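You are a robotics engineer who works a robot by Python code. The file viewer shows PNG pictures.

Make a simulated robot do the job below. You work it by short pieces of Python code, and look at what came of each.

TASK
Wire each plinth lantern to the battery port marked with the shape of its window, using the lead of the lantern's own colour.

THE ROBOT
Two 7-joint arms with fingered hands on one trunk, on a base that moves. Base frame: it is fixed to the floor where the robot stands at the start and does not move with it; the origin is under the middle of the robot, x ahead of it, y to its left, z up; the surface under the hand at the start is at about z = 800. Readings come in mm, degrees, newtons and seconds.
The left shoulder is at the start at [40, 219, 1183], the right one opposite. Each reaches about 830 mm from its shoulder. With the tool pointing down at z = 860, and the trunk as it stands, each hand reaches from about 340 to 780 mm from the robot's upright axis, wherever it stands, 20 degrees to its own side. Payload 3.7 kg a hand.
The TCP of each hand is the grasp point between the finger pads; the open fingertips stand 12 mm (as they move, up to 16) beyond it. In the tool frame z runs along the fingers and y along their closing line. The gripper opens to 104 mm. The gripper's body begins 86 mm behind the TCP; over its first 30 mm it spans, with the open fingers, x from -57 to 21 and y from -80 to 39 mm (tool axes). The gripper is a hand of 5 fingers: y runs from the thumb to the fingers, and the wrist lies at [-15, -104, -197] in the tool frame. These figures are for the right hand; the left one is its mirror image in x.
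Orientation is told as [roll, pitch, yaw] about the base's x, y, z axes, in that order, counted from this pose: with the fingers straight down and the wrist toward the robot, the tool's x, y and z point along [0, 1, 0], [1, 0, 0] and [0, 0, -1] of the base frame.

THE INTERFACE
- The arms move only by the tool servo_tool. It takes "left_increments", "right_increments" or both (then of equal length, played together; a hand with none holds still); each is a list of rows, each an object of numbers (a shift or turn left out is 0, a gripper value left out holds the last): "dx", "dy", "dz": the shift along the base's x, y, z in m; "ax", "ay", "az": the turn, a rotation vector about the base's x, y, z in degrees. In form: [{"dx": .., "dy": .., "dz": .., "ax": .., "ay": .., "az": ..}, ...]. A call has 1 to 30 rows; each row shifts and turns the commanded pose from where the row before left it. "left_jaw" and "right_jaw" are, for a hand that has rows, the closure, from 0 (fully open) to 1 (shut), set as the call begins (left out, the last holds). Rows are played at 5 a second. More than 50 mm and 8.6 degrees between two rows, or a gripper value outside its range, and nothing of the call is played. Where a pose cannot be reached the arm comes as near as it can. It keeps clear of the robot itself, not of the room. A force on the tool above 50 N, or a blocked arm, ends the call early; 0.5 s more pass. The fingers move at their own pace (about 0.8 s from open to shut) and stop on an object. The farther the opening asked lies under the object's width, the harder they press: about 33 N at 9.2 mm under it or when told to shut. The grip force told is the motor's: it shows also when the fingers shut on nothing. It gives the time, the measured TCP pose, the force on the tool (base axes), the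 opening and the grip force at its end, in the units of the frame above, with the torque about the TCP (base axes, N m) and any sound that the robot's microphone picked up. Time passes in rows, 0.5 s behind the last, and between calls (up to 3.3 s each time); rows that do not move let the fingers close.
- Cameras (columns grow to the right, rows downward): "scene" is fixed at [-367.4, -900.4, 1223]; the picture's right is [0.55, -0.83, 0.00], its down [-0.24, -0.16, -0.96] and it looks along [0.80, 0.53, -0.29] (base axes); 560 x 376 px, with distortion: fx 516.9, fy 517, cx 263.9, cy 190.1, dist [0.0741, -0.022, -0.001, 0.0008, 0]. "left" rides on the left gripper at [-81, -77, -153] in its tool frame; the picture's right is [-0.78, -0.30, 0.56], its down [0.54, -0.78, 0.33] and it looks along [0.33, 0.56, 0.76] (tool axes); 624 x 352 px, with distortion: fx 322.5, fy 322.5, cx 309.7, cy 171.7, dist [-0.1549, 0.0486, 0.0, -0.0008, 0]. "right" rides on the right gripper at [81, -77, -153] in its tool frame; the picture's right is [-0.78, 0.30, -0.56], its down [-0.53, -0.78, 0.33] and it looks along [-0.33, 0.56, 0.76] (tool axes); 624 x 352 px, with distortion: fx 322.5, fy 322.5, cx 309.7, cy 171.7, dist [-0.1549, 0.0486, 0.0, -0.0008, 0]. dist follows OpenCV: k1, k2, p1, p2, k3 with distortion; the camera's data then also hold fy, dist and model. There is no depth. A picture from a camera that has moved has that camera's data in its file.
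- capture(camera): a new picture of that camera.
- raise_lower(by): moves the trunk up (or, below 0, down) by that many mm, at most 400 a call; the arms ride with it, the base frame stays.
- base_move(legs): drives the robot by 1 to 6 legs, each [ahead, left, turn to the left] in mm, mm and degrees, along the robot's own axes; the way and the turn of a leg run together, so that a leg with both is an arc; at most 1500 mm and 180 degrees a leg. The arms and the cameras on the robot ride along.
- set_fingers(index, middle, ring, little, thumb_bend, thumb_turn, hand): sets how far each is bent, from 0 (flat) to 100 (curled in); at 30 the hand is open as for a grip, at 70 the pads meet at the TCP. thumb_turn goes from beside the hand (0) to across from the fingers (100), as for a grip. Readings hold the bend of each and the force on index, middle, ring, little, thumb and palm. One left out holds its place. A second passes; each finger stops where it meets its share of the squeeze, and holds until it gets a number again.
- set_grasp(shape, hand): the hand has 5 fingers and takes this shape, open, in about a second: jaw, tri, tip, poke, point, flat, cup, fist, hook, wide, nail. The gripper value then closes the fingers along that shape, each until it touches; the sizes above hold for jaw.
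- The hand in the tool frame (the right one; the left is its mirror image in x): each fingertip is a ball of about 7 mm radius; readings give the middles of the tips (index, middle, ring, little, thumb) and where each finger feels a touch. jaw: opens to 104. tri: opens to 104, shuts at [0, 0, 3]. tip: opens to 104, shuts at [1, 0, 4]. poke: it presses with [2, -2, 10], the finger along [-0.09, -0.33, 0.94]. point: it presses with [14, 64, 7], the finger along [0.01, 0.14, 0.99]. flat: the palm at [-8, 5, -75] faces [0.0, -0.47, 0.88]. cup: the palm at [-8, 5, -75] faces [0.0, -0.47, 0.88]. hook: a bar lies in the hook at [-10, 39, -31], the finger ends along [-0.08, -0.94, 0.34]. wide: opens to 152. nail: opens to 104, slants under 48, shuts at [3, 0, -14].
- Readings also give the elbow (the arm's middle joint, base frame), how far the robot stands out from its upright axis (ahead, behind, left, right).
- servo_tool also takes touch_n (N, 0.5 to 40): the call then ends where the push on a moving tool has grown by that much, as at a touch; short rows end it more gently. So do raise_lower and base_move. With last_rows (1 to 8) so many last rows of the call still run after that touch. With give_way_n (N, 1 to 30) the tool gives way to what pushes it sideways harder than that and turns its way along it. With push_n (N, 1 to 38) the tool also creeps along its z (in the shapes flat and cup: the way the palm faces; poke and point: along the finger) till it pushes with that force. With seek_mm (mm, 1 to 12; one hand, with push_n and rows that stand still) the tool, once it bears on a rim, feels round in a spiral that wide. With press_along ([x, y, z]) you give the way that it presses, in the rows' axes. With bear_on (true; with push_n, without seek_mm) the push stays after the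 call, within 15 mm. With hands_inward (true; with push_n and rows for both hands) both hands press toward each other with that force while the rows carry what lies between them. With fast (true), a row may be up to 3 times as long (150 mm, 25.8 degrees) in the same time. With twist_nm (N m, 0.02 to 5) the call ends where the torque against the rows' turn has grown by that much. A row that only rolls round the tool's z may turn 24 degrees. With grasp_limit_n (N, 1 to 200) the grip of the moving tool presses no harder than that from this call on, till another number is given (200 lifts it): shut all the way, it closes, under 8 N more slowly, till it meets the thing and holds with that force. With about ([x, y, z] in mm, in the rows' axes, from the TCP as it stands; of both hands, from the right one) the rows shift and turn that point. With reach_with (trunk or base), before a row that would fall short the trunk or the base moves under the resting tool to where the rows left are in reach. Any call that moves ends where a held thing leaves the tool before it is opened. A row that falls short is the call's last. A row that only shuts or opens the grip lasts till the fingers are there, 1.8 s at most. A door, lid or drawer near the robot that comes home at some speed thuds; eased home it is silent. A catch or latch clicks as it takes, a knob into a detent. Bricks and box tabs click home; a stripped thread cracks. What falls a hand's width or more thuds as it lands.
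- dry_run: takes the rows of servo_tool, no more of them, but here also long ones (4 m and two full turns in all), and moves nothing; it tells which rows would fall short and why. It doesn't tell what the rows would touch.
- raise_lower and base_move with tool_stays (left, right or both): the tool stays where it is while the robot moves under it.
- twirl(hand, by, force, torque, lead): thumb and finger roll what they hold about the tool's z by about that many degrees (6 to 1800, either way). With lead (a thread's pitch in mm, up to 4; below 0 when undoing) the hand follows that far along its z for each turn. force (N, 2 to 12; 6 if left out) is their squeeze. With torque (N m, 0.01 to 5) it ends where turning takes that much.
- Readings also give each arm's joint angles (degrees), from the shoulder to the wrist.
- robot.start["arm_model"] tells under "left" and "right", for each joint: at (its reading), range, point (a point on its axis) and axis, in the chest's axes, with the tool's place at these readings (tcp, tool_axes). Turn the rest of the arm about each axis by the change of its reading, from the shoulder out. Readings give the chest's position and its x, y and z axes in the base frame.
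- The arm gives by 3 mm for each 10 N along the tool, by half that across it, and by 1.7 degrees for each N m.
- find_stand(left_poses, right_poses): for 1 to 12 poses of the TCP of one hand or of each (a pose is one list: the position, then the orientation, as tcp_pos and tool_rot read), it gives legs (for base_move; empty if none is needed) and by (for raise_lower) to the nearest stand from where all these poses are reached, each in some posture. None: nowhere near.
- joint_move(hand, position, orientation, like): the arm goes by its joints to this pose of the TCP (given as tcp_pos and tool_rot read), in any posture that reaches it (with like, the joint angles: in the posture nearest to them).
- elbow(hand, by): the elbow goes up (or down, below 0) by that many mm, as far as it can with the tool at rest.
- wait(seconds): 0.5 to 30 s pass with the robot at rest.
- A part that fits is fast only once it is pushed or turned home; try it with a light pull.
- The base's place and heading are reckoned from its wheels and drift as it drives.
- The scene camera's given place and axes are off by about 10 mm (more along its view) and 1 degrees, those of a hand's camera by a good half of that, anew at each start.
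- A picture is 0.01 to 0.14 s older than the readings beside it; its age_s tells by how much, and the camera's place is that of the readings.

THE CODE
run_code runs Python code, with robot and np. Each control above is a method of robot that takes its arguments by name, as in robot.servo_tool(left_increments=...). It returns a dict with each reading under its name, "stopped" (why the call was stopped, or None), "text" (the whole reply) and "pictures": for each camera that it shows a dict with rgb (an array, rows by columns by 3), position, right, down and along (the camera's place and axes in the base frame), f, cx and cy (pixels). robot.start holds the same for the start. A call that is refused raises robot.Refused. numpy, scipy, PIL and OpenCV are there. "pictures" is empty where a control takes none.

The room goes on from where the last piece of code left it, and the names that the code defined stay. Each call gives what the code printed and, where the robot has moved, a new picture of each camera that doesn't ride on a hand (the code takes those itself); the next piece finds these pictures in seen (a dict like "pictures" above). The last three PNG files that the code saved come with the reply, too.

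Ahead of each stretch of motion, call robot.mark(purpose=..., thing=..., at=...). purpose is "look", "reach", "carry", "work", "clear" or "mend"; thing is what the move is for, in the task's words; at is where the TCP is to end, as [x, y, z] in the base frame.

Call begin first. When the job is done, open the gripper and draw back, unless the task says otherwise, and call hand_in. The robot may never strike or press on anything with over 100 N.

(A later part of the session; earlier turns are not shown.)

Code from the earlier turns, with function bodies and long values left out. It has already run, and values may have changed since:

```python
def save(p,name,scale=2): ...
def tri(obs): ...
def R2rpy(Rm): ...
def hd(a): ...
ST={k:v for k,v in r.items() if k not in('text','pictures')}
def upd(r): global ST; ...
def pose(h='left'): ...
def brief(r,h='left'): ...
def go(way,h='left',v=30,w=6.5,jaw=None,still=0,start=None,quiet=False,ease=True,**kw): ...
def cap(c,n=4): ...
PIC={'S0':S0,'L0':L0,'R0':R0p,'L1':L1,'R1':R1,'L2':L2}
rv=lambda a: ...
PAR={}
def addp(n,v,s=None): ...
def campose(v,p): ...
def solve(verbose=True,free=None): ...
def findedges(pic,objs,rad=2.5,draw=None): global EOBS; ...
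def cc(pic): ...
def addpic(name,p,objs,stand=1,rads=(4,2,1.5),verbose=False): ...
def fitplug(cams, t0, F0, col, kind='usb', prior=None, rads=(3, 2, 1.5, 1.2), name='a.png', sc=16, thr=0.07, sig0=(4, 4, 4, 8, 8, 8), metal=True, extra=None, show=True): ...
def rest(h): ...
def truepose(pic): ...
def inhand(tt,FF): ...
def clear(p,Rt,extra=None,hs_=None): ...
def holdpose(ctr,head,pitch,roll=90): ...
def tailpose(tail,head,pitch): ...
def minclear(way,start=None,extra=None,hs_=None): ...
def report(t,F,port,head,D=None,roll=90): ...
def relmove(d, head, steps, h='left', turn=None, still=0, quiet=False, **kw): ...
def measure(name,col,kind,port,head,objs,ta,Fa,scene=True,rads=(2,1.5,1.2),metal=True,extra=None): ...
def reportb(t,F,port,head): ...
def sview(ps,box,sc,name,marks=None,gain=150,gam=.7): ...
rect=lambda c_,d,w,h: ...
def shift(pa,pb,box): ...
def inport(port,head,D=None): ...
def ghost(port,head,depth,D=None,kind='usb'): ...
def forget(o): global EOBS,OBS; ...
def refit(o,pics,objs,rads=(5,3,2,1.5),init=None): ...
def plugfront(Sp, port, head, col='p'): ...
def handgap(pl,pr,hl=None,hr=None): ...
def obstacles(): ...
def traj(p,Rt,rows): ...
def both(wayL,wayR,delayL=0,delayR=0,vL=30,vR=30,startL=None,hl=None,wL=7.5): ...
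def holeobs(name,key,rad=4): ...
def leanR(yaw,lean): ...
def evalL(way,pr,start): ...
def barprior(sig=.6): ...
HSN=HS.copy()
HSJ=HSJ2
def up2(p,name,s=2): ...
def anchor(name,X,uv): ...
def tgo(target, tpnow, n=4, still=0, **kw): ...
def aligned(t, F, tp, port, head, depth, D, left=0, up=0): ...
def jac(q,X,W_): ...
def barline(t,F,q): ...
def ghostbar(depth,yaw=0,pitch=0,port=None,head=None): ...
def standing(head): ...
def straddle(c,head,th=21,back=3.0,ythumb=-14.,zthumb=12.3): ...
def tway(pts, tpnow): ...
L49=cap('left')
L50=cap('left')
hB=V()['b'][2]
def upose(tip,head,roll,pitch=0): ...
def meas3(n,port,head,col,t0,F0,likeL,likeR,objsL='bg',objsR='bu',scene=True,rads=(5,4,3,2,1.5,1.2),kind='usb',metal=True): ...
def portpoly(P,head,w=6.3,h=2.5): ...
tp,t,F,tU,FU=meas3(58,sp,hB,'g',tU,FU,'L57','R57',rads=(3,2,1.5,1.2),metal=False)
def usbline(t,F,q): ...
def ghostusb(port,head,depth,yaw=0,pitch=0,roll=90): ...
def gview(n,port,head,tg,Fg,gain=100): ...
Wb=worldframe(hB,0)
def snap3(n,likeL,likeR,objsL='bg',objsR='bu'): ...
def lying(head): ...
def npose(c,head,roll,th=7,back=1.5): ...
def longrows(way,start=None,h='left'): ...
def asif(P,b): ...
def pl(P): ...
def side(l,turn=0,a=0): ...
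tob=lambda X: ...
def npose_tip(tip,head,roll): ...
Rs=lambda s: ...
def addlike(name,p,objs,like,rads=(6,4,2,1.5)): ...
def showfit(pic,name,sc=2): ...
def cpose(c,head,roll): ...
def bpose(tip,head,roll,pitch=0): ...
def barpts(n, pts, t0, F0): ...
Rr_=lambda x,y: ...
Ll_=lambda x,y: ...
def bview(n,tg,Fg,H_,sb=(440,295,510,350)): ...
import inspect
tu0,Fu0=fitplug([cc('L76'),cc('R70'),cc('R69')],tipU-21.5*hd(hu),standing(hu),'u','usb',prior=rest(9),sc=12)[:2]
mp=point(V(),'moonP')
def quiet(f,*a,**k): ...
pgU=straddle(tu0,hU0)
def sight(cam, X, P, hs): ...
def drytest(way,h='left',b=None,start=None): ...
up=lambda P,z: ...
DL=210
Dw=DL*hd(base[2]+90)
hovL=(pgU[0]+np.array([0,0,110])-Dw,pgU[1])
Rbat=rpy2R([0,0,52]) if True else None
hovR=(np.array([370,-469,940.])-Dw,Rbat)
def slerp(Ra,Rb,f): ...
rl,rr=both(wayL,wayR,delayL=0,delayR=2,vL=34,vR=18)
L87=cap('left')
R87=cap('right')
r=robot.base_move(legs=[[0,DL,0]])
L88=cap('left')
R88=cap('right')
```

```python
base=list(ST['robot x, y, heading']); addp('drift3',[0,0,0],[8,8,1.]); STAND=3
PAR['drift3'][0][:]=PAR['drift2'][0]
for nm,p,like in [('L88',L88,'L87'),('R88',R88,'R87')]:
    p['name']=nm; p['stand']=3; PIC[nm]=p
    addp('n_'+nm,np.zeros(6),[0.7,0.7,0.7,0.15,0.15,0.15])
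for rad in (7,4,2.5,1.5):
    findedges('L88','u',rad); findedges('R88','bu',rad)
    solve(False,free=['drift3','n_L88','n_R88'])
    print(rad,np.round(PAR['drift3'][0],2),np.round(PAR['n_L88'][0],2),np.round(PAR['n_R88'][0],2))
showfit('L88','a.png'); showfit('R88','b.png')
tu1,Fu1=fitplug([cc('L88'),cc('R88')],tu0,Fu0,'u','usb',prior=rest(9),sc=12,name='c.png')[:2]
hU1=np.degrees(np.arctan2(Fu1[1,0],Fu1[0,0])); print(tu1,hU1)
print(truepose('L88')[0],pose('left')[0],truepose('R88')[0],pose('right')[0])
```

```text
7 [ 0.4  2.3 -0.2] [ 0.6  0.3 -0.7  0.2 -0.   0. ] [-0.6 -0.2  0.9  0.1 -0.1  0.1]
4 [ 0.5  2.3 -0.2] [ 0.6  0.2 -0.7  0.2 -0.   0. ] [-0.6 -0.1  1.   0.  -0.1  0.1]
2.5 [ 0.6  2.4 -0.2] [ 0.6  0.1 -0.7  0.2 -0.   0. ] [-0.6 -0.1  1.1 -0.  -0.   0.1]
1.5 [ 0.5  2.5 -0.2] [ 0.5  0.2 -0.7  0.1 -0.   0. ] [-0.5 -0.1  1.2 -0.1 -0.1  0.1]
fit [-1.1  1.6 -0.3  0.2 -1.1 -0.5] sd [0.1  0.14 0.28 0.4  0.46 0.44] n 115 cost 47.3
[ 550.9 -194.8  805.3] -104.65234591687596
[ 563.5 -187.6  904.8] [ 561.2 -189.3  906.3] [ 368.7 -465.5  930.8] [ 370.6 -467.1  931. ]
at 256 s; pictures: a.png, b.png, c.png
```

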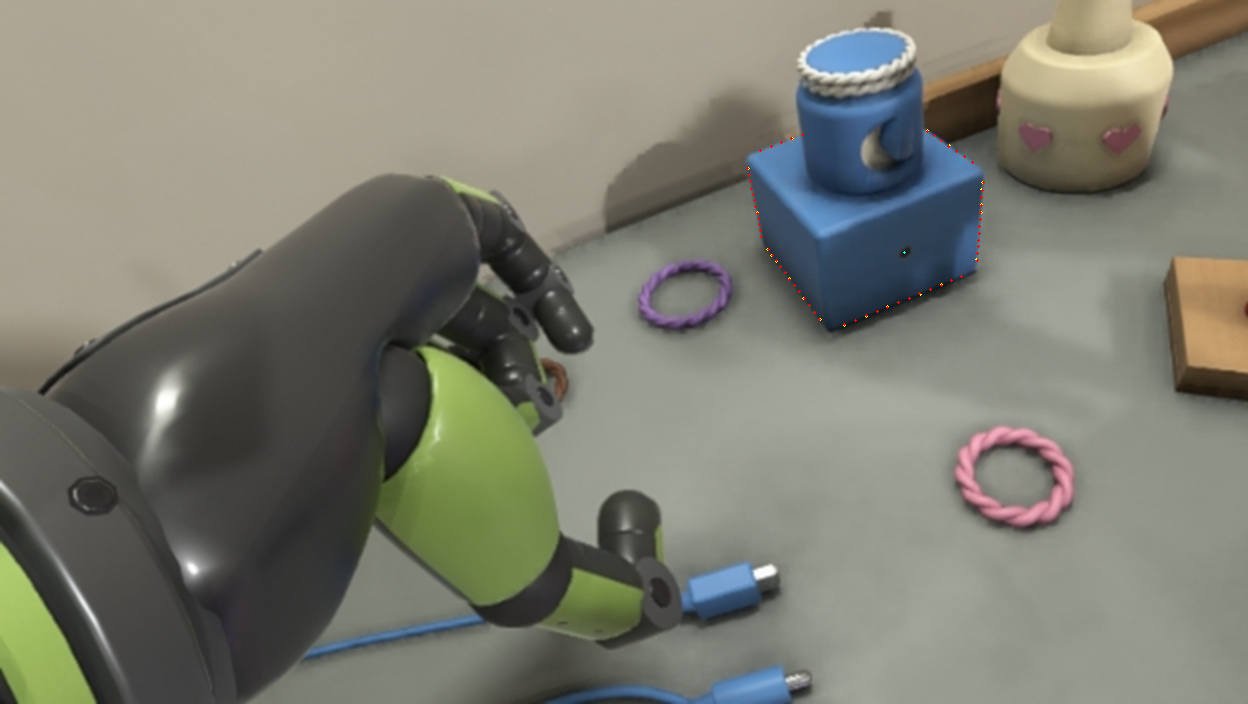

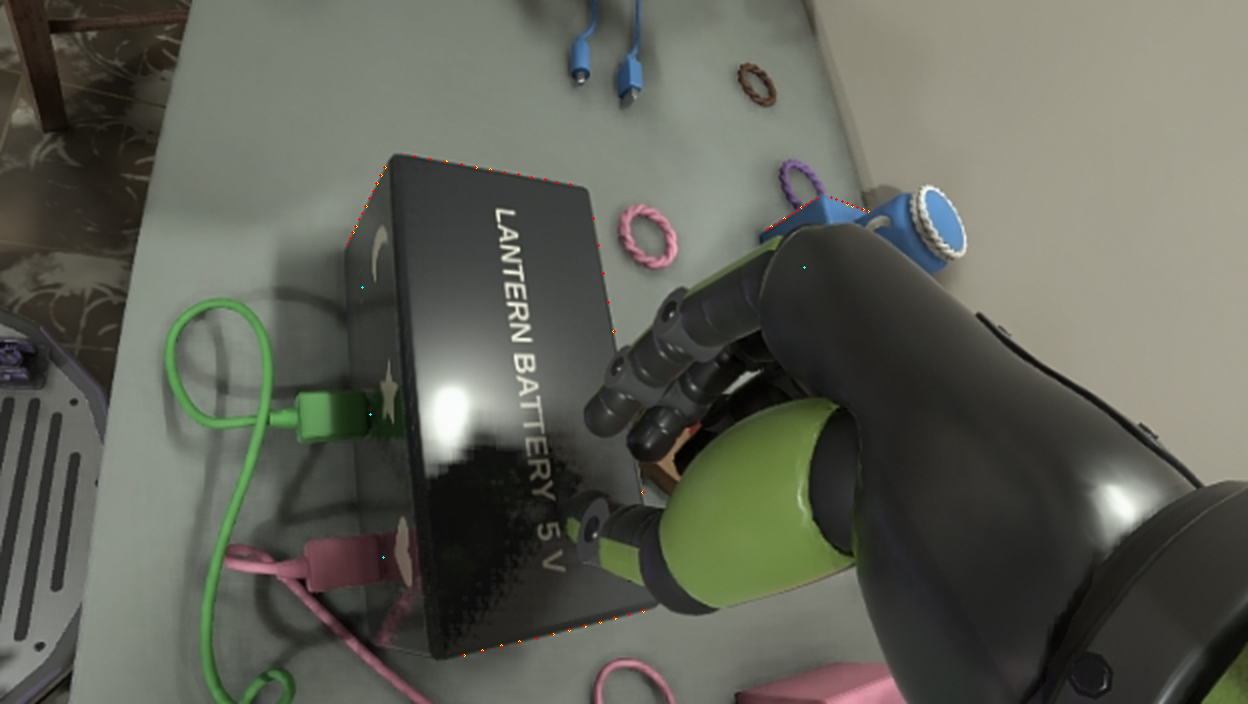

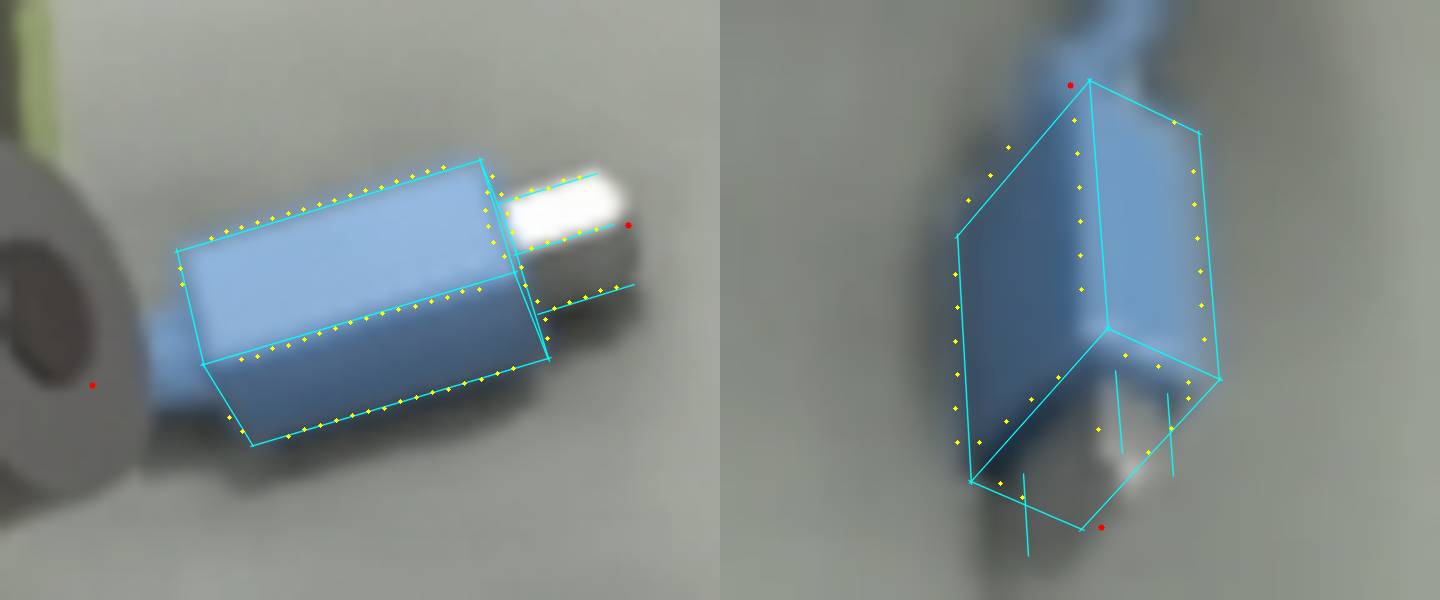

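```python
tu1,Fu1=fitplug([cc('L88')],tu1,Fu1,'u','usb',prior=rest(9),sc=12,show=False)[:2]
hU1=np.degrees(np.arctan2(Fu1[1,0],Fu1[0,0])); print(tu1,hU1)
r=robot.set_fingers(index=50,middle=95,ring=96,little=97,thumb_bend=77,thumb_turn=98.5,hand='left')
upd(r); print(r['left_bend'],r['left_fingertips'],r['left_finger forces'],r['left_tcp_pos'])
print(L49['st']['left_bend'],L49['st']['left_fingertips'],L50['st']['left_bend'],L50['st']['left_fingertips'],L50['st']['left_tcp_pos'])
pgU=straddle(tu1,hU1); print(pgU[0],R2rpy(pgU[1]))
```

```text
fit [ 0.1 -0.2  0.6 -0.  -0.1 -0.1] sd [0.1  0.18 0.39 0.41 0.47 0.45] n 81 cost 22.2
[ 550.7 -194.8  806. ] -104.78027839406349
[62.0, 95.0, 96.0, 97.0, 77.0, 100.0] [[-5.8, 22.9, -1.1], [9.8, -11.0, -49.0], [24.9, -13.0, -56.3], [34.9, -13.1, -63.0], [-6.4, 8.1, -8.6]] [0.0, 0.0, 0.1, 0.0, 0.0, 0.1] [561.2, -190.5, 907.1]
[50.0, 95.0, 96.0, 97.0, 77.0, 100.0] [[-5.9, 33.1, 3.7], [9.8, -11.6, -48.5], [25.1, -13.1, -55.6], [34.2, -12.2, -63.3], [-4.1, 4.8, -2.4]] [50.0, 95.0, 96.0, 97.0, 76.0, 100.0] [[-5.9, 33.1, 3.7], [9.8, -11.6, -48.5], [25.1, -13.1, -55.6], [34.2, -12.2, -63.3], [-4.1, 4.8, -2.4]] [626.1, -231.4, 805.1]
tips rel plug foot [array([-2.7,  2.3,  8.9]), array([ -3.4, -14. ,  12.2]), array([-30.4, -43.1,  38.3]), array([-46.9, -46.9,  39.2]), array([-58.5, -48.7,  41.7])]
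[ 533.3 -184.3  796.7] [-21.  -14.4  -9.5]
at 257 s; pictures: scene
```

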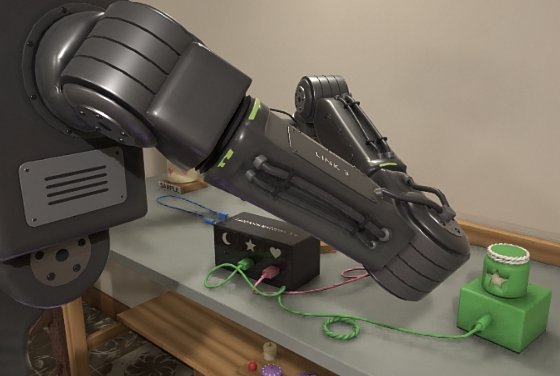

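```python
r=robot.set_fingers(index=50,hand='left')
upd(r); print(r['left_bend'],r['left_fingertips'],r['left_finger forces'],r['left_tcp_pos'])
pgU=straddle(tu1,hU1); print(pgU[0],R2rpy(pgU[1]))
```

```text
[50.0, 95.0, 96.0, 97.0, 77.0, 100.0] [[-6.1, 32.9, 3.8], [10.0, -11.3, -49.1], [24.9, -13.0, -56.3], [34.9, -13.1, -63.0], [-5.5, 5.3, -1.8]] [0.0, 0.0, 0.0, 0.0, 0.1, 0.1] [561.2, -190.6, 907.2]
tips rel plug foot [array([-4.2, 14.1, 13.9]), array([ -4.2, -14. ,  11.8]), array([-33.2, -42.5,  45.1]), array([-49.4, -46. ,  46. ]), array([-61. , -47.8,  48.6])]
[ 534.8 -182.1  803.6] [-21.  -14.4  -9.5]
at 258 s; pictures: scene
```

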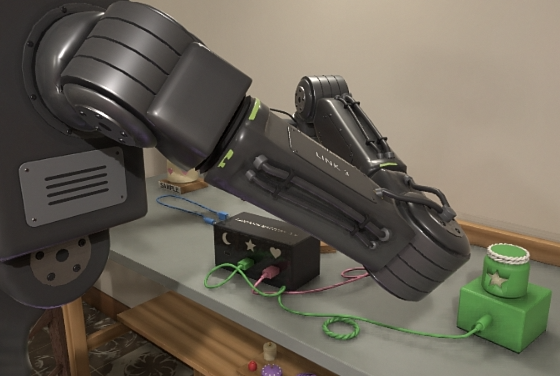

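```python
tp=truepose('L88')
# reading moved a little with the finger calls: carry that over
d=pose('left')[0]-np.array(L88['st']['left_tcp_pos']); tp=(tp[0]+d,tp[1])
wayL=tway([(pgU[0]+np.array([0,0,55]),pgU[1]),(pgU[0]+np.array([0,0,18]),pgU[1])],tp)
wayR=[(np.array([371,-470,903.]),Rbat)]
rl,rr=both(wayL,wayR,vL=20,vR=8)
robot.mark(purpose="reach",thing="blue lead's flat plug",at=list(np.round(pgU[0])))
r=robot.servo_tool(left_increments=rl,right_increments=rr,right_jaw=0.75)
upd(r); brief(r,'left'); print(r['right_tcp_pos'],r['right_wrist_force'])
L89=cap('left');R89=cap('right');save(L89,'a.png')
addlike('L89',L89,'u','L88'); addlike('R89',R89,'bu','R88')
tu2,Fu2=fitplug([cc('L89')],tu1,Fu1,'u','usb',prior=rest(9),sc=8,name='b.png')[:2]
hU2=np.degrees(np.arctan2(Fu2[1,0],Fu2[0,0])); print(tu2,hU2)
pgU=straddle(tu2,hU2); tp=truepose('L89'); print(pgU[0]-tp[0],R2rpy(pgU[1]),R2rpy(tp[1]))
```

```text
6 rows; hand gap [217, 217, 217, 216, 213, 212]
clearance {'table': (np.float64(26.4), 5, 0.91)} wrist 412 432
clearance {'b': (np.float64(10.4), 0, 0.75)} wrist 496 502
every row is in reach
t 259.6 stopped: None
   tcp_pos [531.4, -183.8, 822.2]
   tool_rot [-21.1, -14.5, -9.3]
   wrist_force [0.2, 0.0, -0.9]
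   moment [-0.03, -0.03, 0.0]
   opening 13.3
   grasp_force 0.1
   finger forces [0.0, 0.0, 0.0, 0.1, 0.1, 0.0]
   fingertips [[-6.1, 32.9, 3.8], [10.0, -11.3, -49.1], [24.9, -13.0, -56.3], [34.9, -13.1, -63.0], [-5.5, 5.3, -1.8]]
   joint angles [43.5, 60.4, -69.4, 98.0, 27.3, -23.3, 70.4]
   elbow [198.3, 112.5, 1067.2]
   left joints allow a turn about the tool's z of [330.0, -160.0]
   right joints allow a turn about the tool's z of [80.0, -180.0]
   stops so far 1
[370.7, -470.8, 902.3] [0.7, 0.6, 0.1]
L89 [ 1.33 -0.21 -0.45  0.07 -0.09 -0.02] 46
R89 [-0.8  -1.49  0.97 -0.06 -0.01  0.08] 64
fit [ 0.3 -0.8 -0.4  0.9  0.8 -0.5] sd [0.09 0.34 0.38 0.54 0.47 0.68] n 68 cost 7.6
[ 549.9 -194.9  805.5] -105.30592599915396
tips rel plug foot [array([-4.2, 14.1, 13.9]), array([ -4.2, -14. ,  11.8]), array([-33.2, -42.5,  45.1]), array([-49.4, -46. ,  46. ]), array([-61. , -47.8,  48.6])]
[  0.8  -0.5 -17. ] [-21.  -14.4 -10.1] [-21.2 -14.4  -9.5]
at 260 s; pictures: scene, a.png, b.png
```

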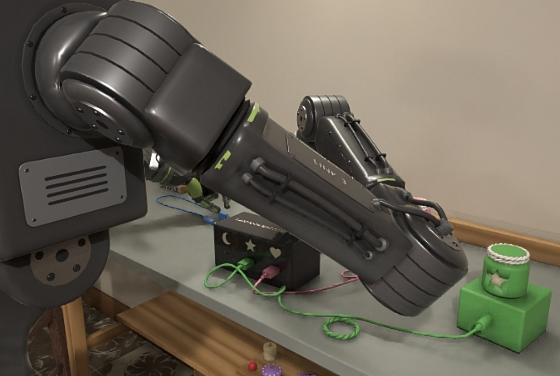

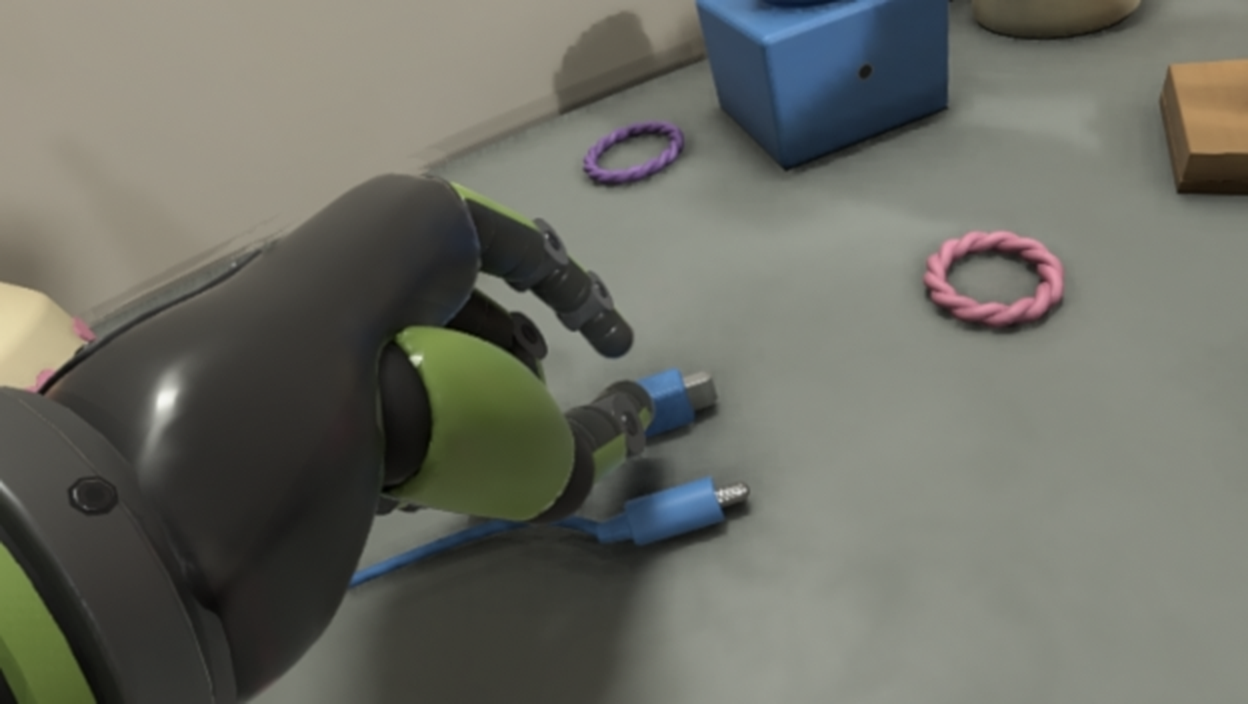

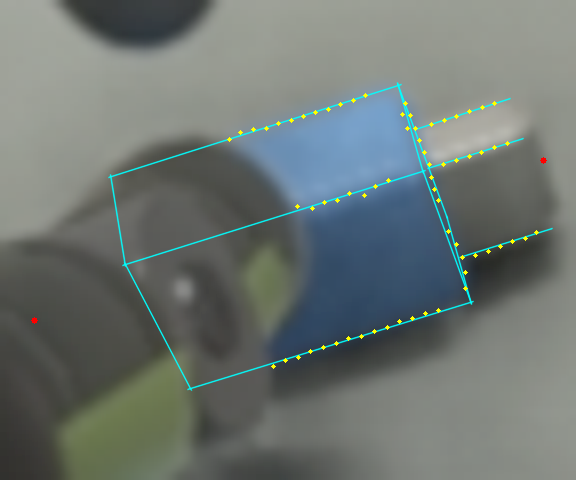

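```python
tgo(pgU,tp,n=3)
brief(ST,'left')
L90=cap('left');save(L90,'a.png'); addlike('L90',L90,'u','L89')
tu3,Fu3=fitplug([cc('L90')],tu2,Fu2,'u','usb',prior=rest(9),sc=8,name='b.png')[:2]
hU3=np.degrees(np.arctan2(Fu3[1,0],Fu3[0,0])); print(tu3,hU3)
pg3=straddle(tu3,hU3); tp=truepose('L90'); print(pg3[0]-tp[0],R2rpy(pg3[1]),R2rpy(tp[1]))
```

```text
shift [  0.8  -0.5 -17. ] turn [ 0.2 -0.  -0.6]
None [  2.1  -1.1 -16.6] [-0.2, 0.5, 0.7]
t 260.5 stopped: None
   tcp_pos [533.5, -184.9, 805.6]
   tool_rot [-20.9, -14.8, -10.0]
   wrist_force [-0.2, 0.5, 0.7]
   moment [-0.02, 0.01, 0.0]
   opening 13.3
   grasp_force 0.1
   finger forces [0.1, 0.0, 0.1, 0.1, 0.1, 0.0]
   fingertips [[-6.1, 32.9, 3.8], [10.0, -11.3, -49.1], [24.9, -13.0, -56.3], [34.9, -13.1, -63.0], [-5.5, 5.3, -1.8]]
   joint angles [41.6, 58.8, -68.9, 95.5, 25.3, -21.3, 70.3]
   elbow [195.9, 106.6, 1054.7]
   left joints allow a turn about the tool's z of [320.0, -170.0]
   stops so far 1
L90 [ 0.36  0.26 -0.63  0.16  0.03  0.02] 37
fit [ 0.1  0.5  0.3  0.7 -0.5 -0.4] sd [0.07 0.35 0.35 0.49 0.4  0.6 ] n 78 cost 12.5
[ 550.4 -195.2  805.8] -105.76729624790386
tips rel plug foot [array([-4.2, 14.1, 13.9]), array([ -4.2, -14. ,  11.8]), array([-33.2, -42.5,  45.1]), array([-49.4, -46. ,  46. ]), array([-61. , -47.8,  48.6])]
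[ 0.2  0.4 -0.3] [-21.  -14.4 -10.5] [-20.8 -14.6 -10. ]
at 261 s; pictures: scene, a.png, b.png
```

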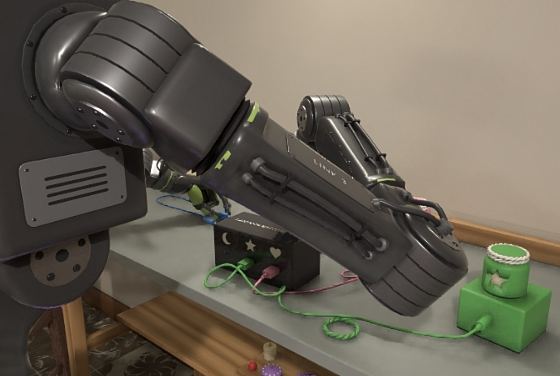

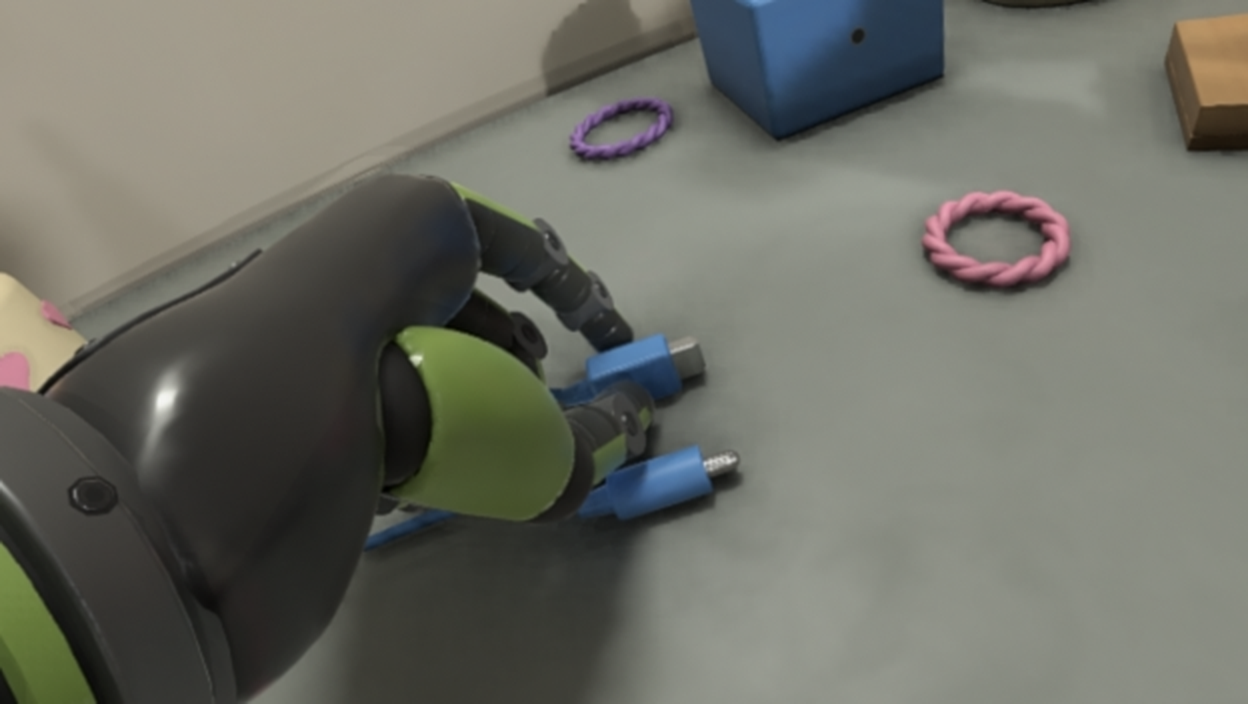

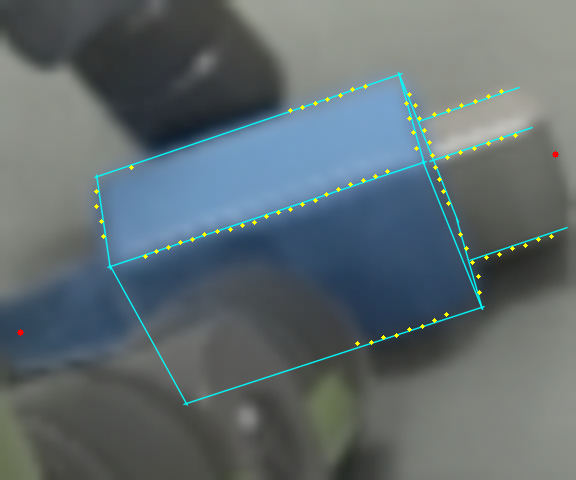

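```python
r=robot.set_fingers(index=72,thumb_turn=98.3,hand='left')
upd(r); print(r['left_bend'],r['left_fingertips'],r['left_finger forces'],r['left_touch'],r['left_wrist_force'],r['left_tcp_pos'])
L91=cap('left');R91=cap('right');save(L91,'a.png'); addlike('L91',L91,'u','L90'); addlike('R91',R91,'bu','R89')
tu4,Fu4=fitplug([cc('L91')],tu3,Fu3,'u','usb',prior=rest(9),sc=8,name='b.png')[:2]
tp=truepose('L91'); tUn=tp[1].T@(tu4-tp[0]); FUn=tp[1].T@Fu4
print(tUn,tU); print(np.round(FUn,2)); print(np.round(FU,2))
for n in ('L54','L55'): print(PIC[n]['st']['left_fingertips'],PIC[n]['st']['left_finger forces'],PIC[n]['st'].get('left_touch'))
```

```text
[55.0, 95.0, 96.0, 97.0, 75.0, 100.0] [[-8.1, 23.5, 7.1], [10.0, -11.3, -49.1], [24.9, -13.0, -56.3], [34.9, -13.1, -63.0], [-4.2, 3.2, -1.7]] [6.4, 0.0, 0.1, 0.0, 6.2, 0.0] [[-8.2, 18.8, 2.6], None, None, None, [-5.1, 9.4, 0.2]] [-0.6, -0.3, 2.4] [533.9, -185.6, 806.9]
L91 [ 0.28  0.54 -0.52  0.14  0.03  0.09] 39
R91 [-0.69 -1.39  1.22 -0.12 -0.    0.11] 63
fit [ 0.9 -0.5 -0.5 -2.2  1.2 -4.9] sd [0.08 0.55 0.39 1.12 0.46 0.96] n 31 cost 12.9
[-8.2 16.5  7.7] [-9.4 15.1  6.2]
[[-0.9 -0.1 -0.3]
 [-0.2  0.9  0.2]
 [ 0.3  0.3 -0.9]]
[[-0.9  0.2 -0.3]
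 [ 0.   0.9  0.4]
 [ 0.4  0.4 -0.8]]
[[-7.2, 22.5, 6.8], [9.8, -11.6, -48.5], [25.1, -13.1, -55.6], [34.2, -12.2, -63.3], [-7.8, 3.3, -1.1]] [5.8, 0.1, 0.1, 0.1, 5.7, 0.0] [[-6.4, 19.1, 5.8], None, None, None, [-7.1, 8.8, 1.7]]
[[-7.0, 23.0, 6.8], [9.8, -11.6, -48.5], [25.1, -13.1, -55.6], [34.2, -12.2, -63.3], [-11.4, 3.7, -2.7]] [5.8, 0.0, 0.1, 0.0, 5.8, 0.1] [[-8.0, 20.4, 1.0], None, None, None, [-8.0, 8.2, -1.1]]
at 262 s; pictures: scene, a.png, b.png
```

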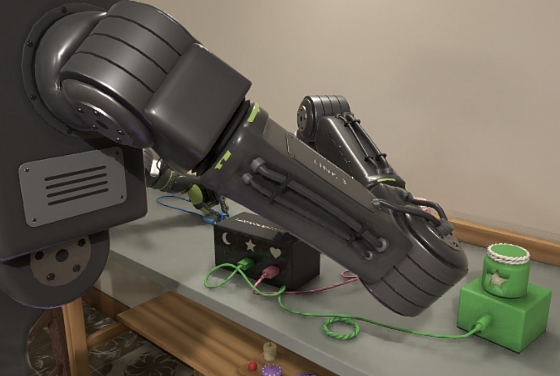

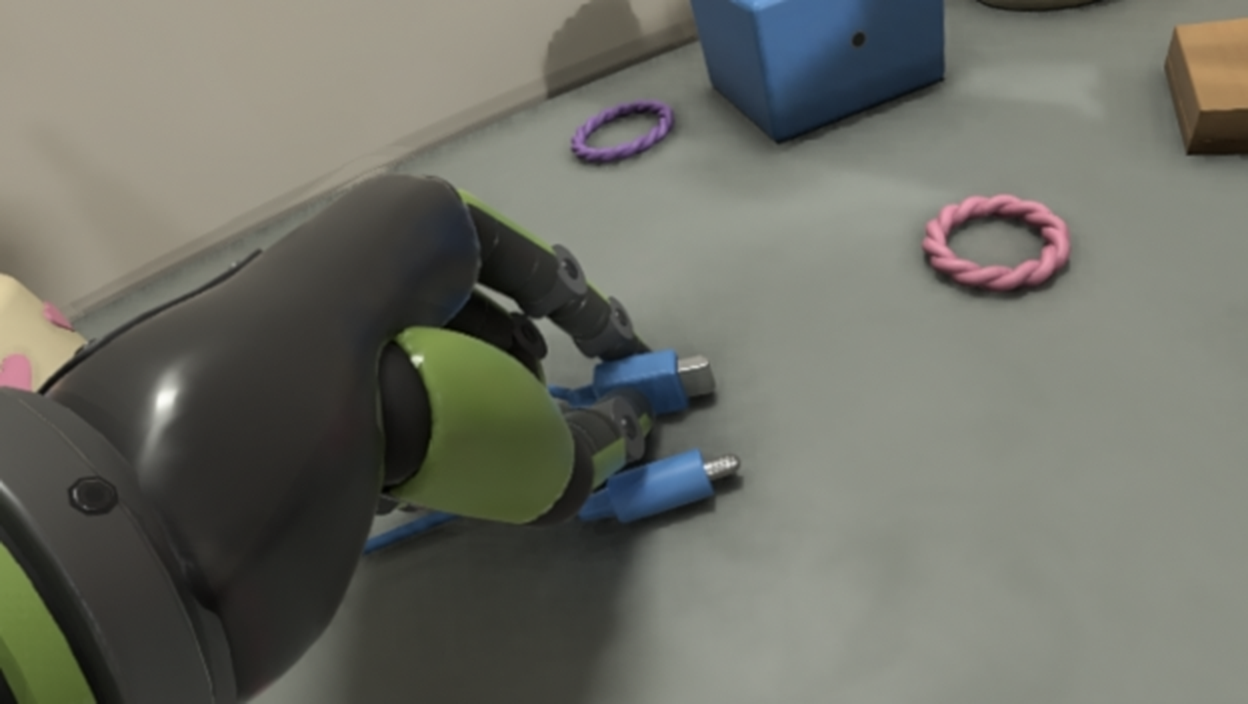

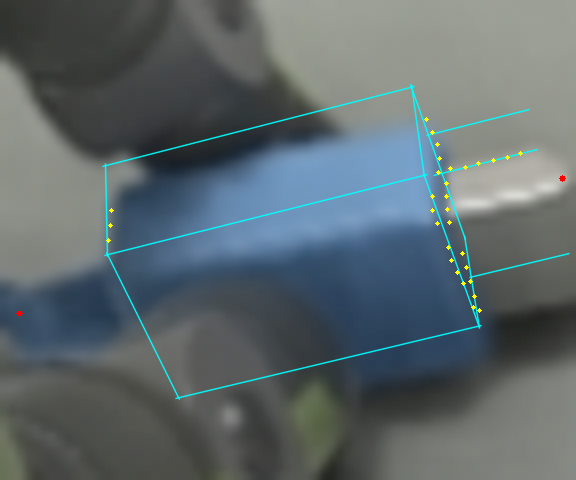

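```python
t_=tu3+hd(hU3+90)*(-4)+hd(hU3)*1
tu4,Fu4=fitplug([cc('L91'),cc('R91')],t_,standing(hU3-8),'u','usb',prior=None,sc=12,name='b.png',rads=(5,4,3,2,1.5,1.2),sig0=(3,3,1.5,10,5,10))[:2]
tp=truepose('L91'); tUn=tp[1].T@(tu4-tp[0]); FUn=tp[1].T@Fu4
np.set_printoptions(precision=2)
print(tu4,tUn,tU); print(FUn); print(FU); print(Fu4)
np.set_printoptions(precision=1)
```

```text
fit [ 0.1 -0.7  0.4  1.7  3.2  1.9] sd [0.09 0.24 0.27 0.5  0.51 0.55] n 106 cost 29.7
[ 545.61 -194.86  806.22] [-8.54 12.69  5.82] [-9.44 15.11  6.18]
[[-0.91 -0.12 -0.39]
 [-0.21  0.95  0.21]
 [ 0.35  0.28 -0.9 ]]
[[-0.93  0.16 -0.34]
 [ 0.01  0.91  0.4 ]
 [ 0.38  0.37 -0.85]]
[[-0.37  0.93 -0.05]
 [-0.93 -0.37 -0.04]
 [-0.05  0.03  1.  ]]
at 262 s; pictures: b.png
```

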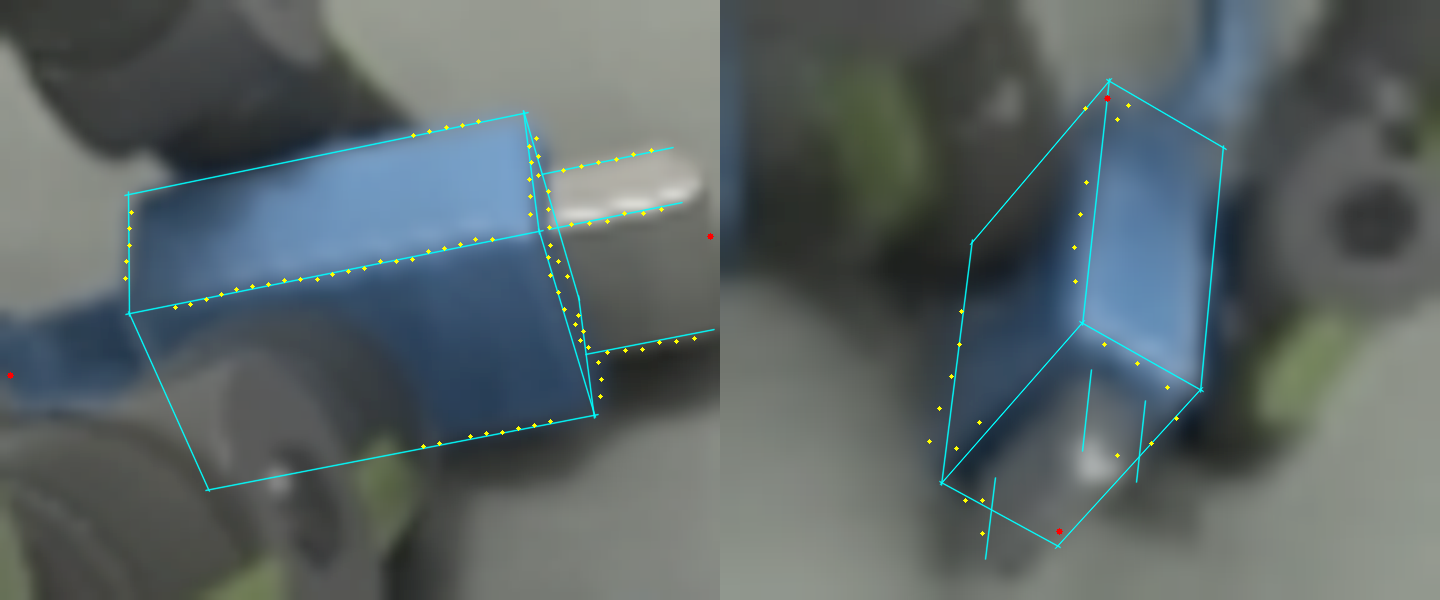

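```python
tU_g,FU_g=tU.copy(),FU.copy()
tU,FU=tUn.copy(),FUn.copy()
Pp=upose(mp-Wb@np.array([18,0,0]),hB,90); print(Pp[0],R2rpy(Pp[1]),clear(*Pp)[:2])
Pp=upose(mp+Wb@np.array([5,0,0]),hB,90); print(clear(*Pp)[:2])
tp=truepose('L91')
wayT=[(tp[0]+np.array([-2,0,25]),tp[1]),upose((500,-213,872),-106,8),upose((415,-220,898),-92,26)]
wayL=tway(wayT,tp)
rl,rr=both(wayL,[pose('right')],vL=22)
robot.mark(purpose="carry",thing="blue lead's flat plug to the moon port",at=list(np.round(Pp[0])))
r=go(wayL,'left',v=22)
L92=cap('left');R92=cap('right');save(L92,'a.png');save(R92,'b.png')
```

```text
[ 288.  -363.2  846.3] [ 22.5  72.4 129.6] [(np.float64(11.498113410284304), 'table', 2), (np.float64(33.75337183143619), 'b', 5)]
[(np.float64(10.753371831436176), 'b', 5), (np.float64(11.498113410284304), 'table', 2)]
10 rows; hand gap [212, 214, 214, 214, 212, 210, 207, 204, 200, 198]
clearance {'table': (np.float64(15.4), 5, 0.0)} wrist 308 440
clearance {'b': (np.float64(9.8), 8, 0.0)} wrist 503 503
every row is in reach
t 264.0 stopped: None
   tcp_pos [401.8, -193.4, 903.6]
   tool_rot [-18.0, 13.0, 10.8]
   wrist_force [-0.1, -0.2, 0.1]
   moment [-0.03, 0.01, 0.01]
   opening 6.3
   grasp_force 6.0
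   finger forces [6.0, 0.1, 0.1, 0.0, 5.8, 0.0]
   fingertips [[-8.1, 23.5, 7.1], [10.0, -11.3, -49.1], [24.9, -13.0, -56.3], [34.9, -13.1, -63.0], [-2.3, 3.2, -2.0]]
   joint angles [57.0, 67.3, -69.0, 127.8, 52.0, -70.9, 90.3]
   elbow [197.7, 131.8, 1112.4]
   left_touch [[-7.1, 20.4, 2.1], None, None, None, [-3.8, 9.0, -0.1]]
   left joints allow a turn about the tool's z of [50.0, -100.0]
   stops so far 1
   rows 10 err [ 0.1  0.4 -1.7] [0.  0.2 0.1]
at 264 s; pictures: scene, a.png, b.png
```

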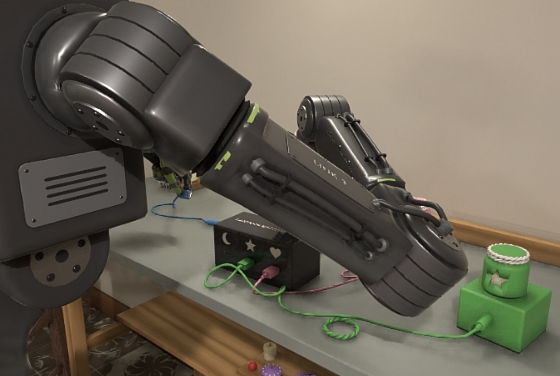

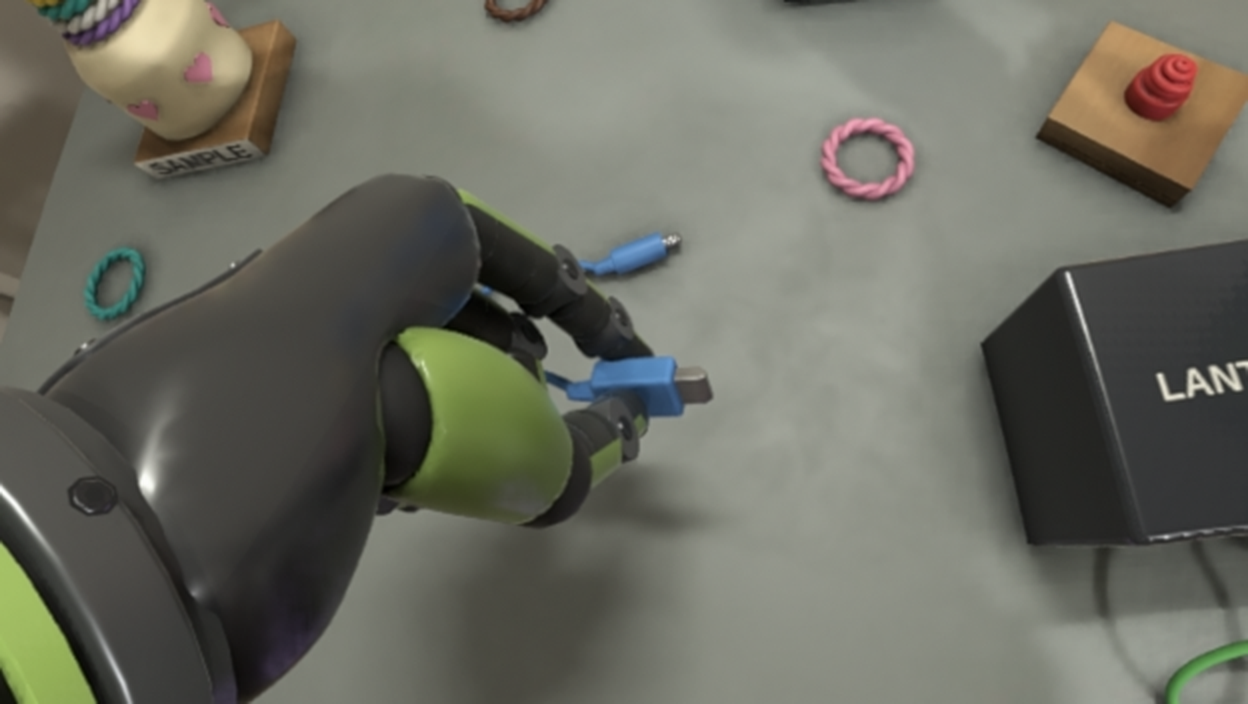

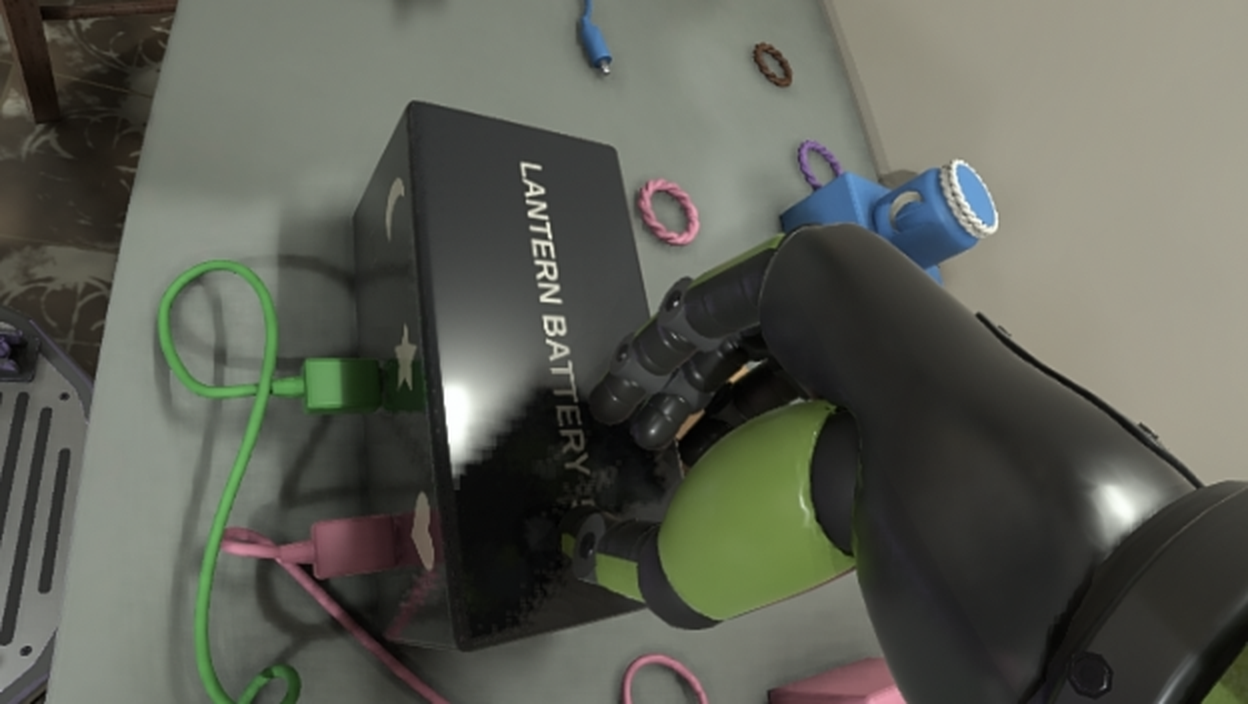

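```python
addlike('L92',L92,'b','L91'); 
tp=truepose('L92')
t_=tp[0]+tp[1]@tU; F_=tp[1]@FU@rv(np.array([0,0,-8.]))
t5,F5=fitplug([cc('L92')],t_,F_,'u','usb',prior=None,sc=12,name='b.png',rads=(5,4,3,2,1.5,1.2),sig0=(2,1.5,1.5,8,8,10))[:2]
np.set_printoptions(precision=2)
tUn=tp[1].T@(t5-tp[0]); FUn=tp[1].T@F5
print(tUn); print(FUn)
ft=np.array(ST['left_fingertips']); tc=ST['left_touch']
print('in plug frame: index tip',FUn.T@(ft[0]-tUn),'thumb tip',FUn.T@(ft[4]-tUn),'touch',FUn.T@(np.array(tc[0])-tUn),FUn.T@(np.array(tc[4])-tUn))
np.set_printoptions(precision=1)
for n in ['L54','L55','L56','L57','L58','L59']:
    s=PIC[n]['st']; print(n,s['time'],s['left_bend'],s['left_fingertips'][0],s['left_fingertips'][4],s['left_finger forces'][0],s['left_tcp_pos'])
```

```text
L92 [ 0.02  0.37  1.27 -0.11  0.03  0.11] 37
fit [-0.4 -0.8  0.2  3.5 -0.6 -2.6] sd [0.19 0.48 0.59 0.48 0.68 0.72] n 74 cost 9.4
[-8.04 12.19  5.28]
[[-0.88 -0.3  -0.36]
 [-0.38  0.91  0.16]
 [ 0.28  0.28 -0.92]]
in plug frame: index tip [-3.75 10.82  0.2 ] thumb tip [ -3.67 -11.98   3.11] touch [-4.85  6.28  3.91] [-4.03 -5.71  2.87]
L54 161.2 [56.0, 95.0, 96.0, 97.0, 75.0, 99.0] [-7.2, 22.5, 6.8] [-7.8, 3.3, -1.1] 5.8 [279.3, -420.6, 849.0]
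L55 165.1 [56.0, 95.0, 96.0, 97.0, 74.0, 98.0] [-7.0, 23.0, 6.8] [-11.4, 3.7, -2.7] 5.8 [278.4, -421.6, 849.4]
L56 166.4 [56.0, 95.0, 96.0, 97.0, 74.0, 100.0] [-6.4, 22.0, 6.3] [-6.7, 4.6, -3.2] 7.5 [278.2, -421.9, 849.6]
L57 167.9 [56.0, 95.0, 96.0, 97.0, 74.0, 100.0] [-6.4, 22.0, 6.3] [-6.7, 4.6, -3.2] 7.7 [292.5, -423.2, 847.8]
L58 170.1 [56.0, 95.0, 96.0, 97.0, 74.0, 100.0] [-5.5, 23.3, 7.3] [-7.8, 5.4, -2.4] 7.7 [298.7, -423.2, 848.8]
L59 172.6 [55.0, 95.0, 96.0, 97.0, 75.0, 100.0] [-6.0, 23.7, 6.4] [-4.1, 6.6, -3.5] 8.6 [308.7, -426.8, 846.3]
at 264 s; pictures: b.png
```

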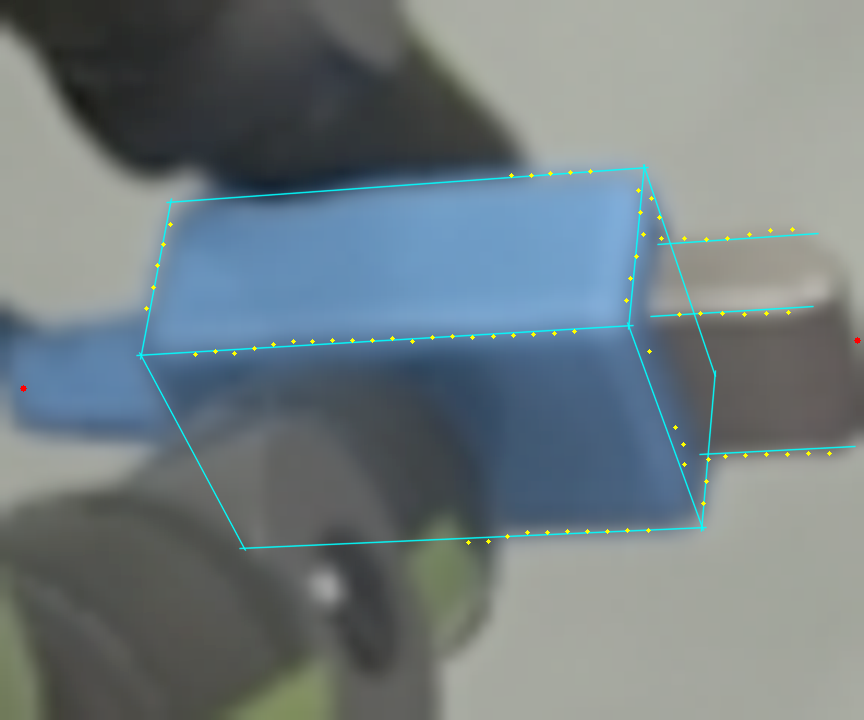

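```python
r=robot.set_fingers(index=72,thumb_turn=97.4,hand='left')
upd(r); print(r['left_bend'],r['left_fingertips'],r['left_finger forces'],r['left_touch'],r['left_wrist_force'],r['left_tcp_pos'])
L93=cap('left'); addlike('L93',L93,'b','L92')
def refit(n,t_in,F_in,dy=0,sig=(2,1.5,1.5,8,8,10),cams=None):
    tp=truepose(n)
    t_=tp[0]+tp[1]@t_in; F_=tp[1]@F_in@rv(np.array([0,0,float(dy)]))
    t5,F5=fitplug(cams or [cc(n)],t_,F_,'u','usb',prior=None,sc=12,name='b.png',rads=(5,4,3,2,1.5,1.2),sig0=sig)[:2]
    a,b=tp[1].T@(t5-tp[0]),tp[1].T@F5
    s=PIC[n]['st']; ft=np.array(s['left_fingertips'])
    np.set_printoptions(precision=2); print(a);print(b); print('tips in plug frame',b.T@(ft[0]-a),b.T@(ft[4]-a)); np.set_printoptions(precision=1)
    return a,b
ft=np.array(r['left_fingertips']); dy=np.degrees(np.arctan2(ft[0,0]-ft[4,0],22))-np.degrees(np.arctan2(-5.8,22)); print(dy)
tUn,FUn=refit('L93',tUn,FUn,dy)
```

```text
[55.0, 95.0, 96.0, 97.0, 77.0, 100.0] [[-7.1, 23.0, 6.6], [10.0, -11.3, -49.1], [24.9, -13.0, -56.3], [34.9, -13.1, -63.0], [-6.6, 3.7, -1.3]] [9.9, 0.1, 0.0, 0.1, 10.0, 0.1] [[-7.5, 19.5, 1.9], None, None, None, [-7.2, 8.8, 0.0]] [-0.1, 0.1, -1.0] [402.2, -193.4, 903.5]
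L93 [ 0.03  0.36  1.23 -0.12  0.02  0.11] 37
13.467245857712761
fit [ -0.7   0.9  -0.5   1.3  -3.5 -17.5] sd [0.12 0.47 0.61 0.49 0.6  0.68] n 61 cost 12.6
[-7.29 13.14  5.65]
[[-0.88 -0.38 -0.3 ]
 [-0.44  0.89  0.16]
 [ 0.21  0.27 -0.94]]
tips in plug frame [-4.27  8.91  0.64] [  2.06 -10.52   4.8 ]
at 265 s; pictures: scene, b.png
```

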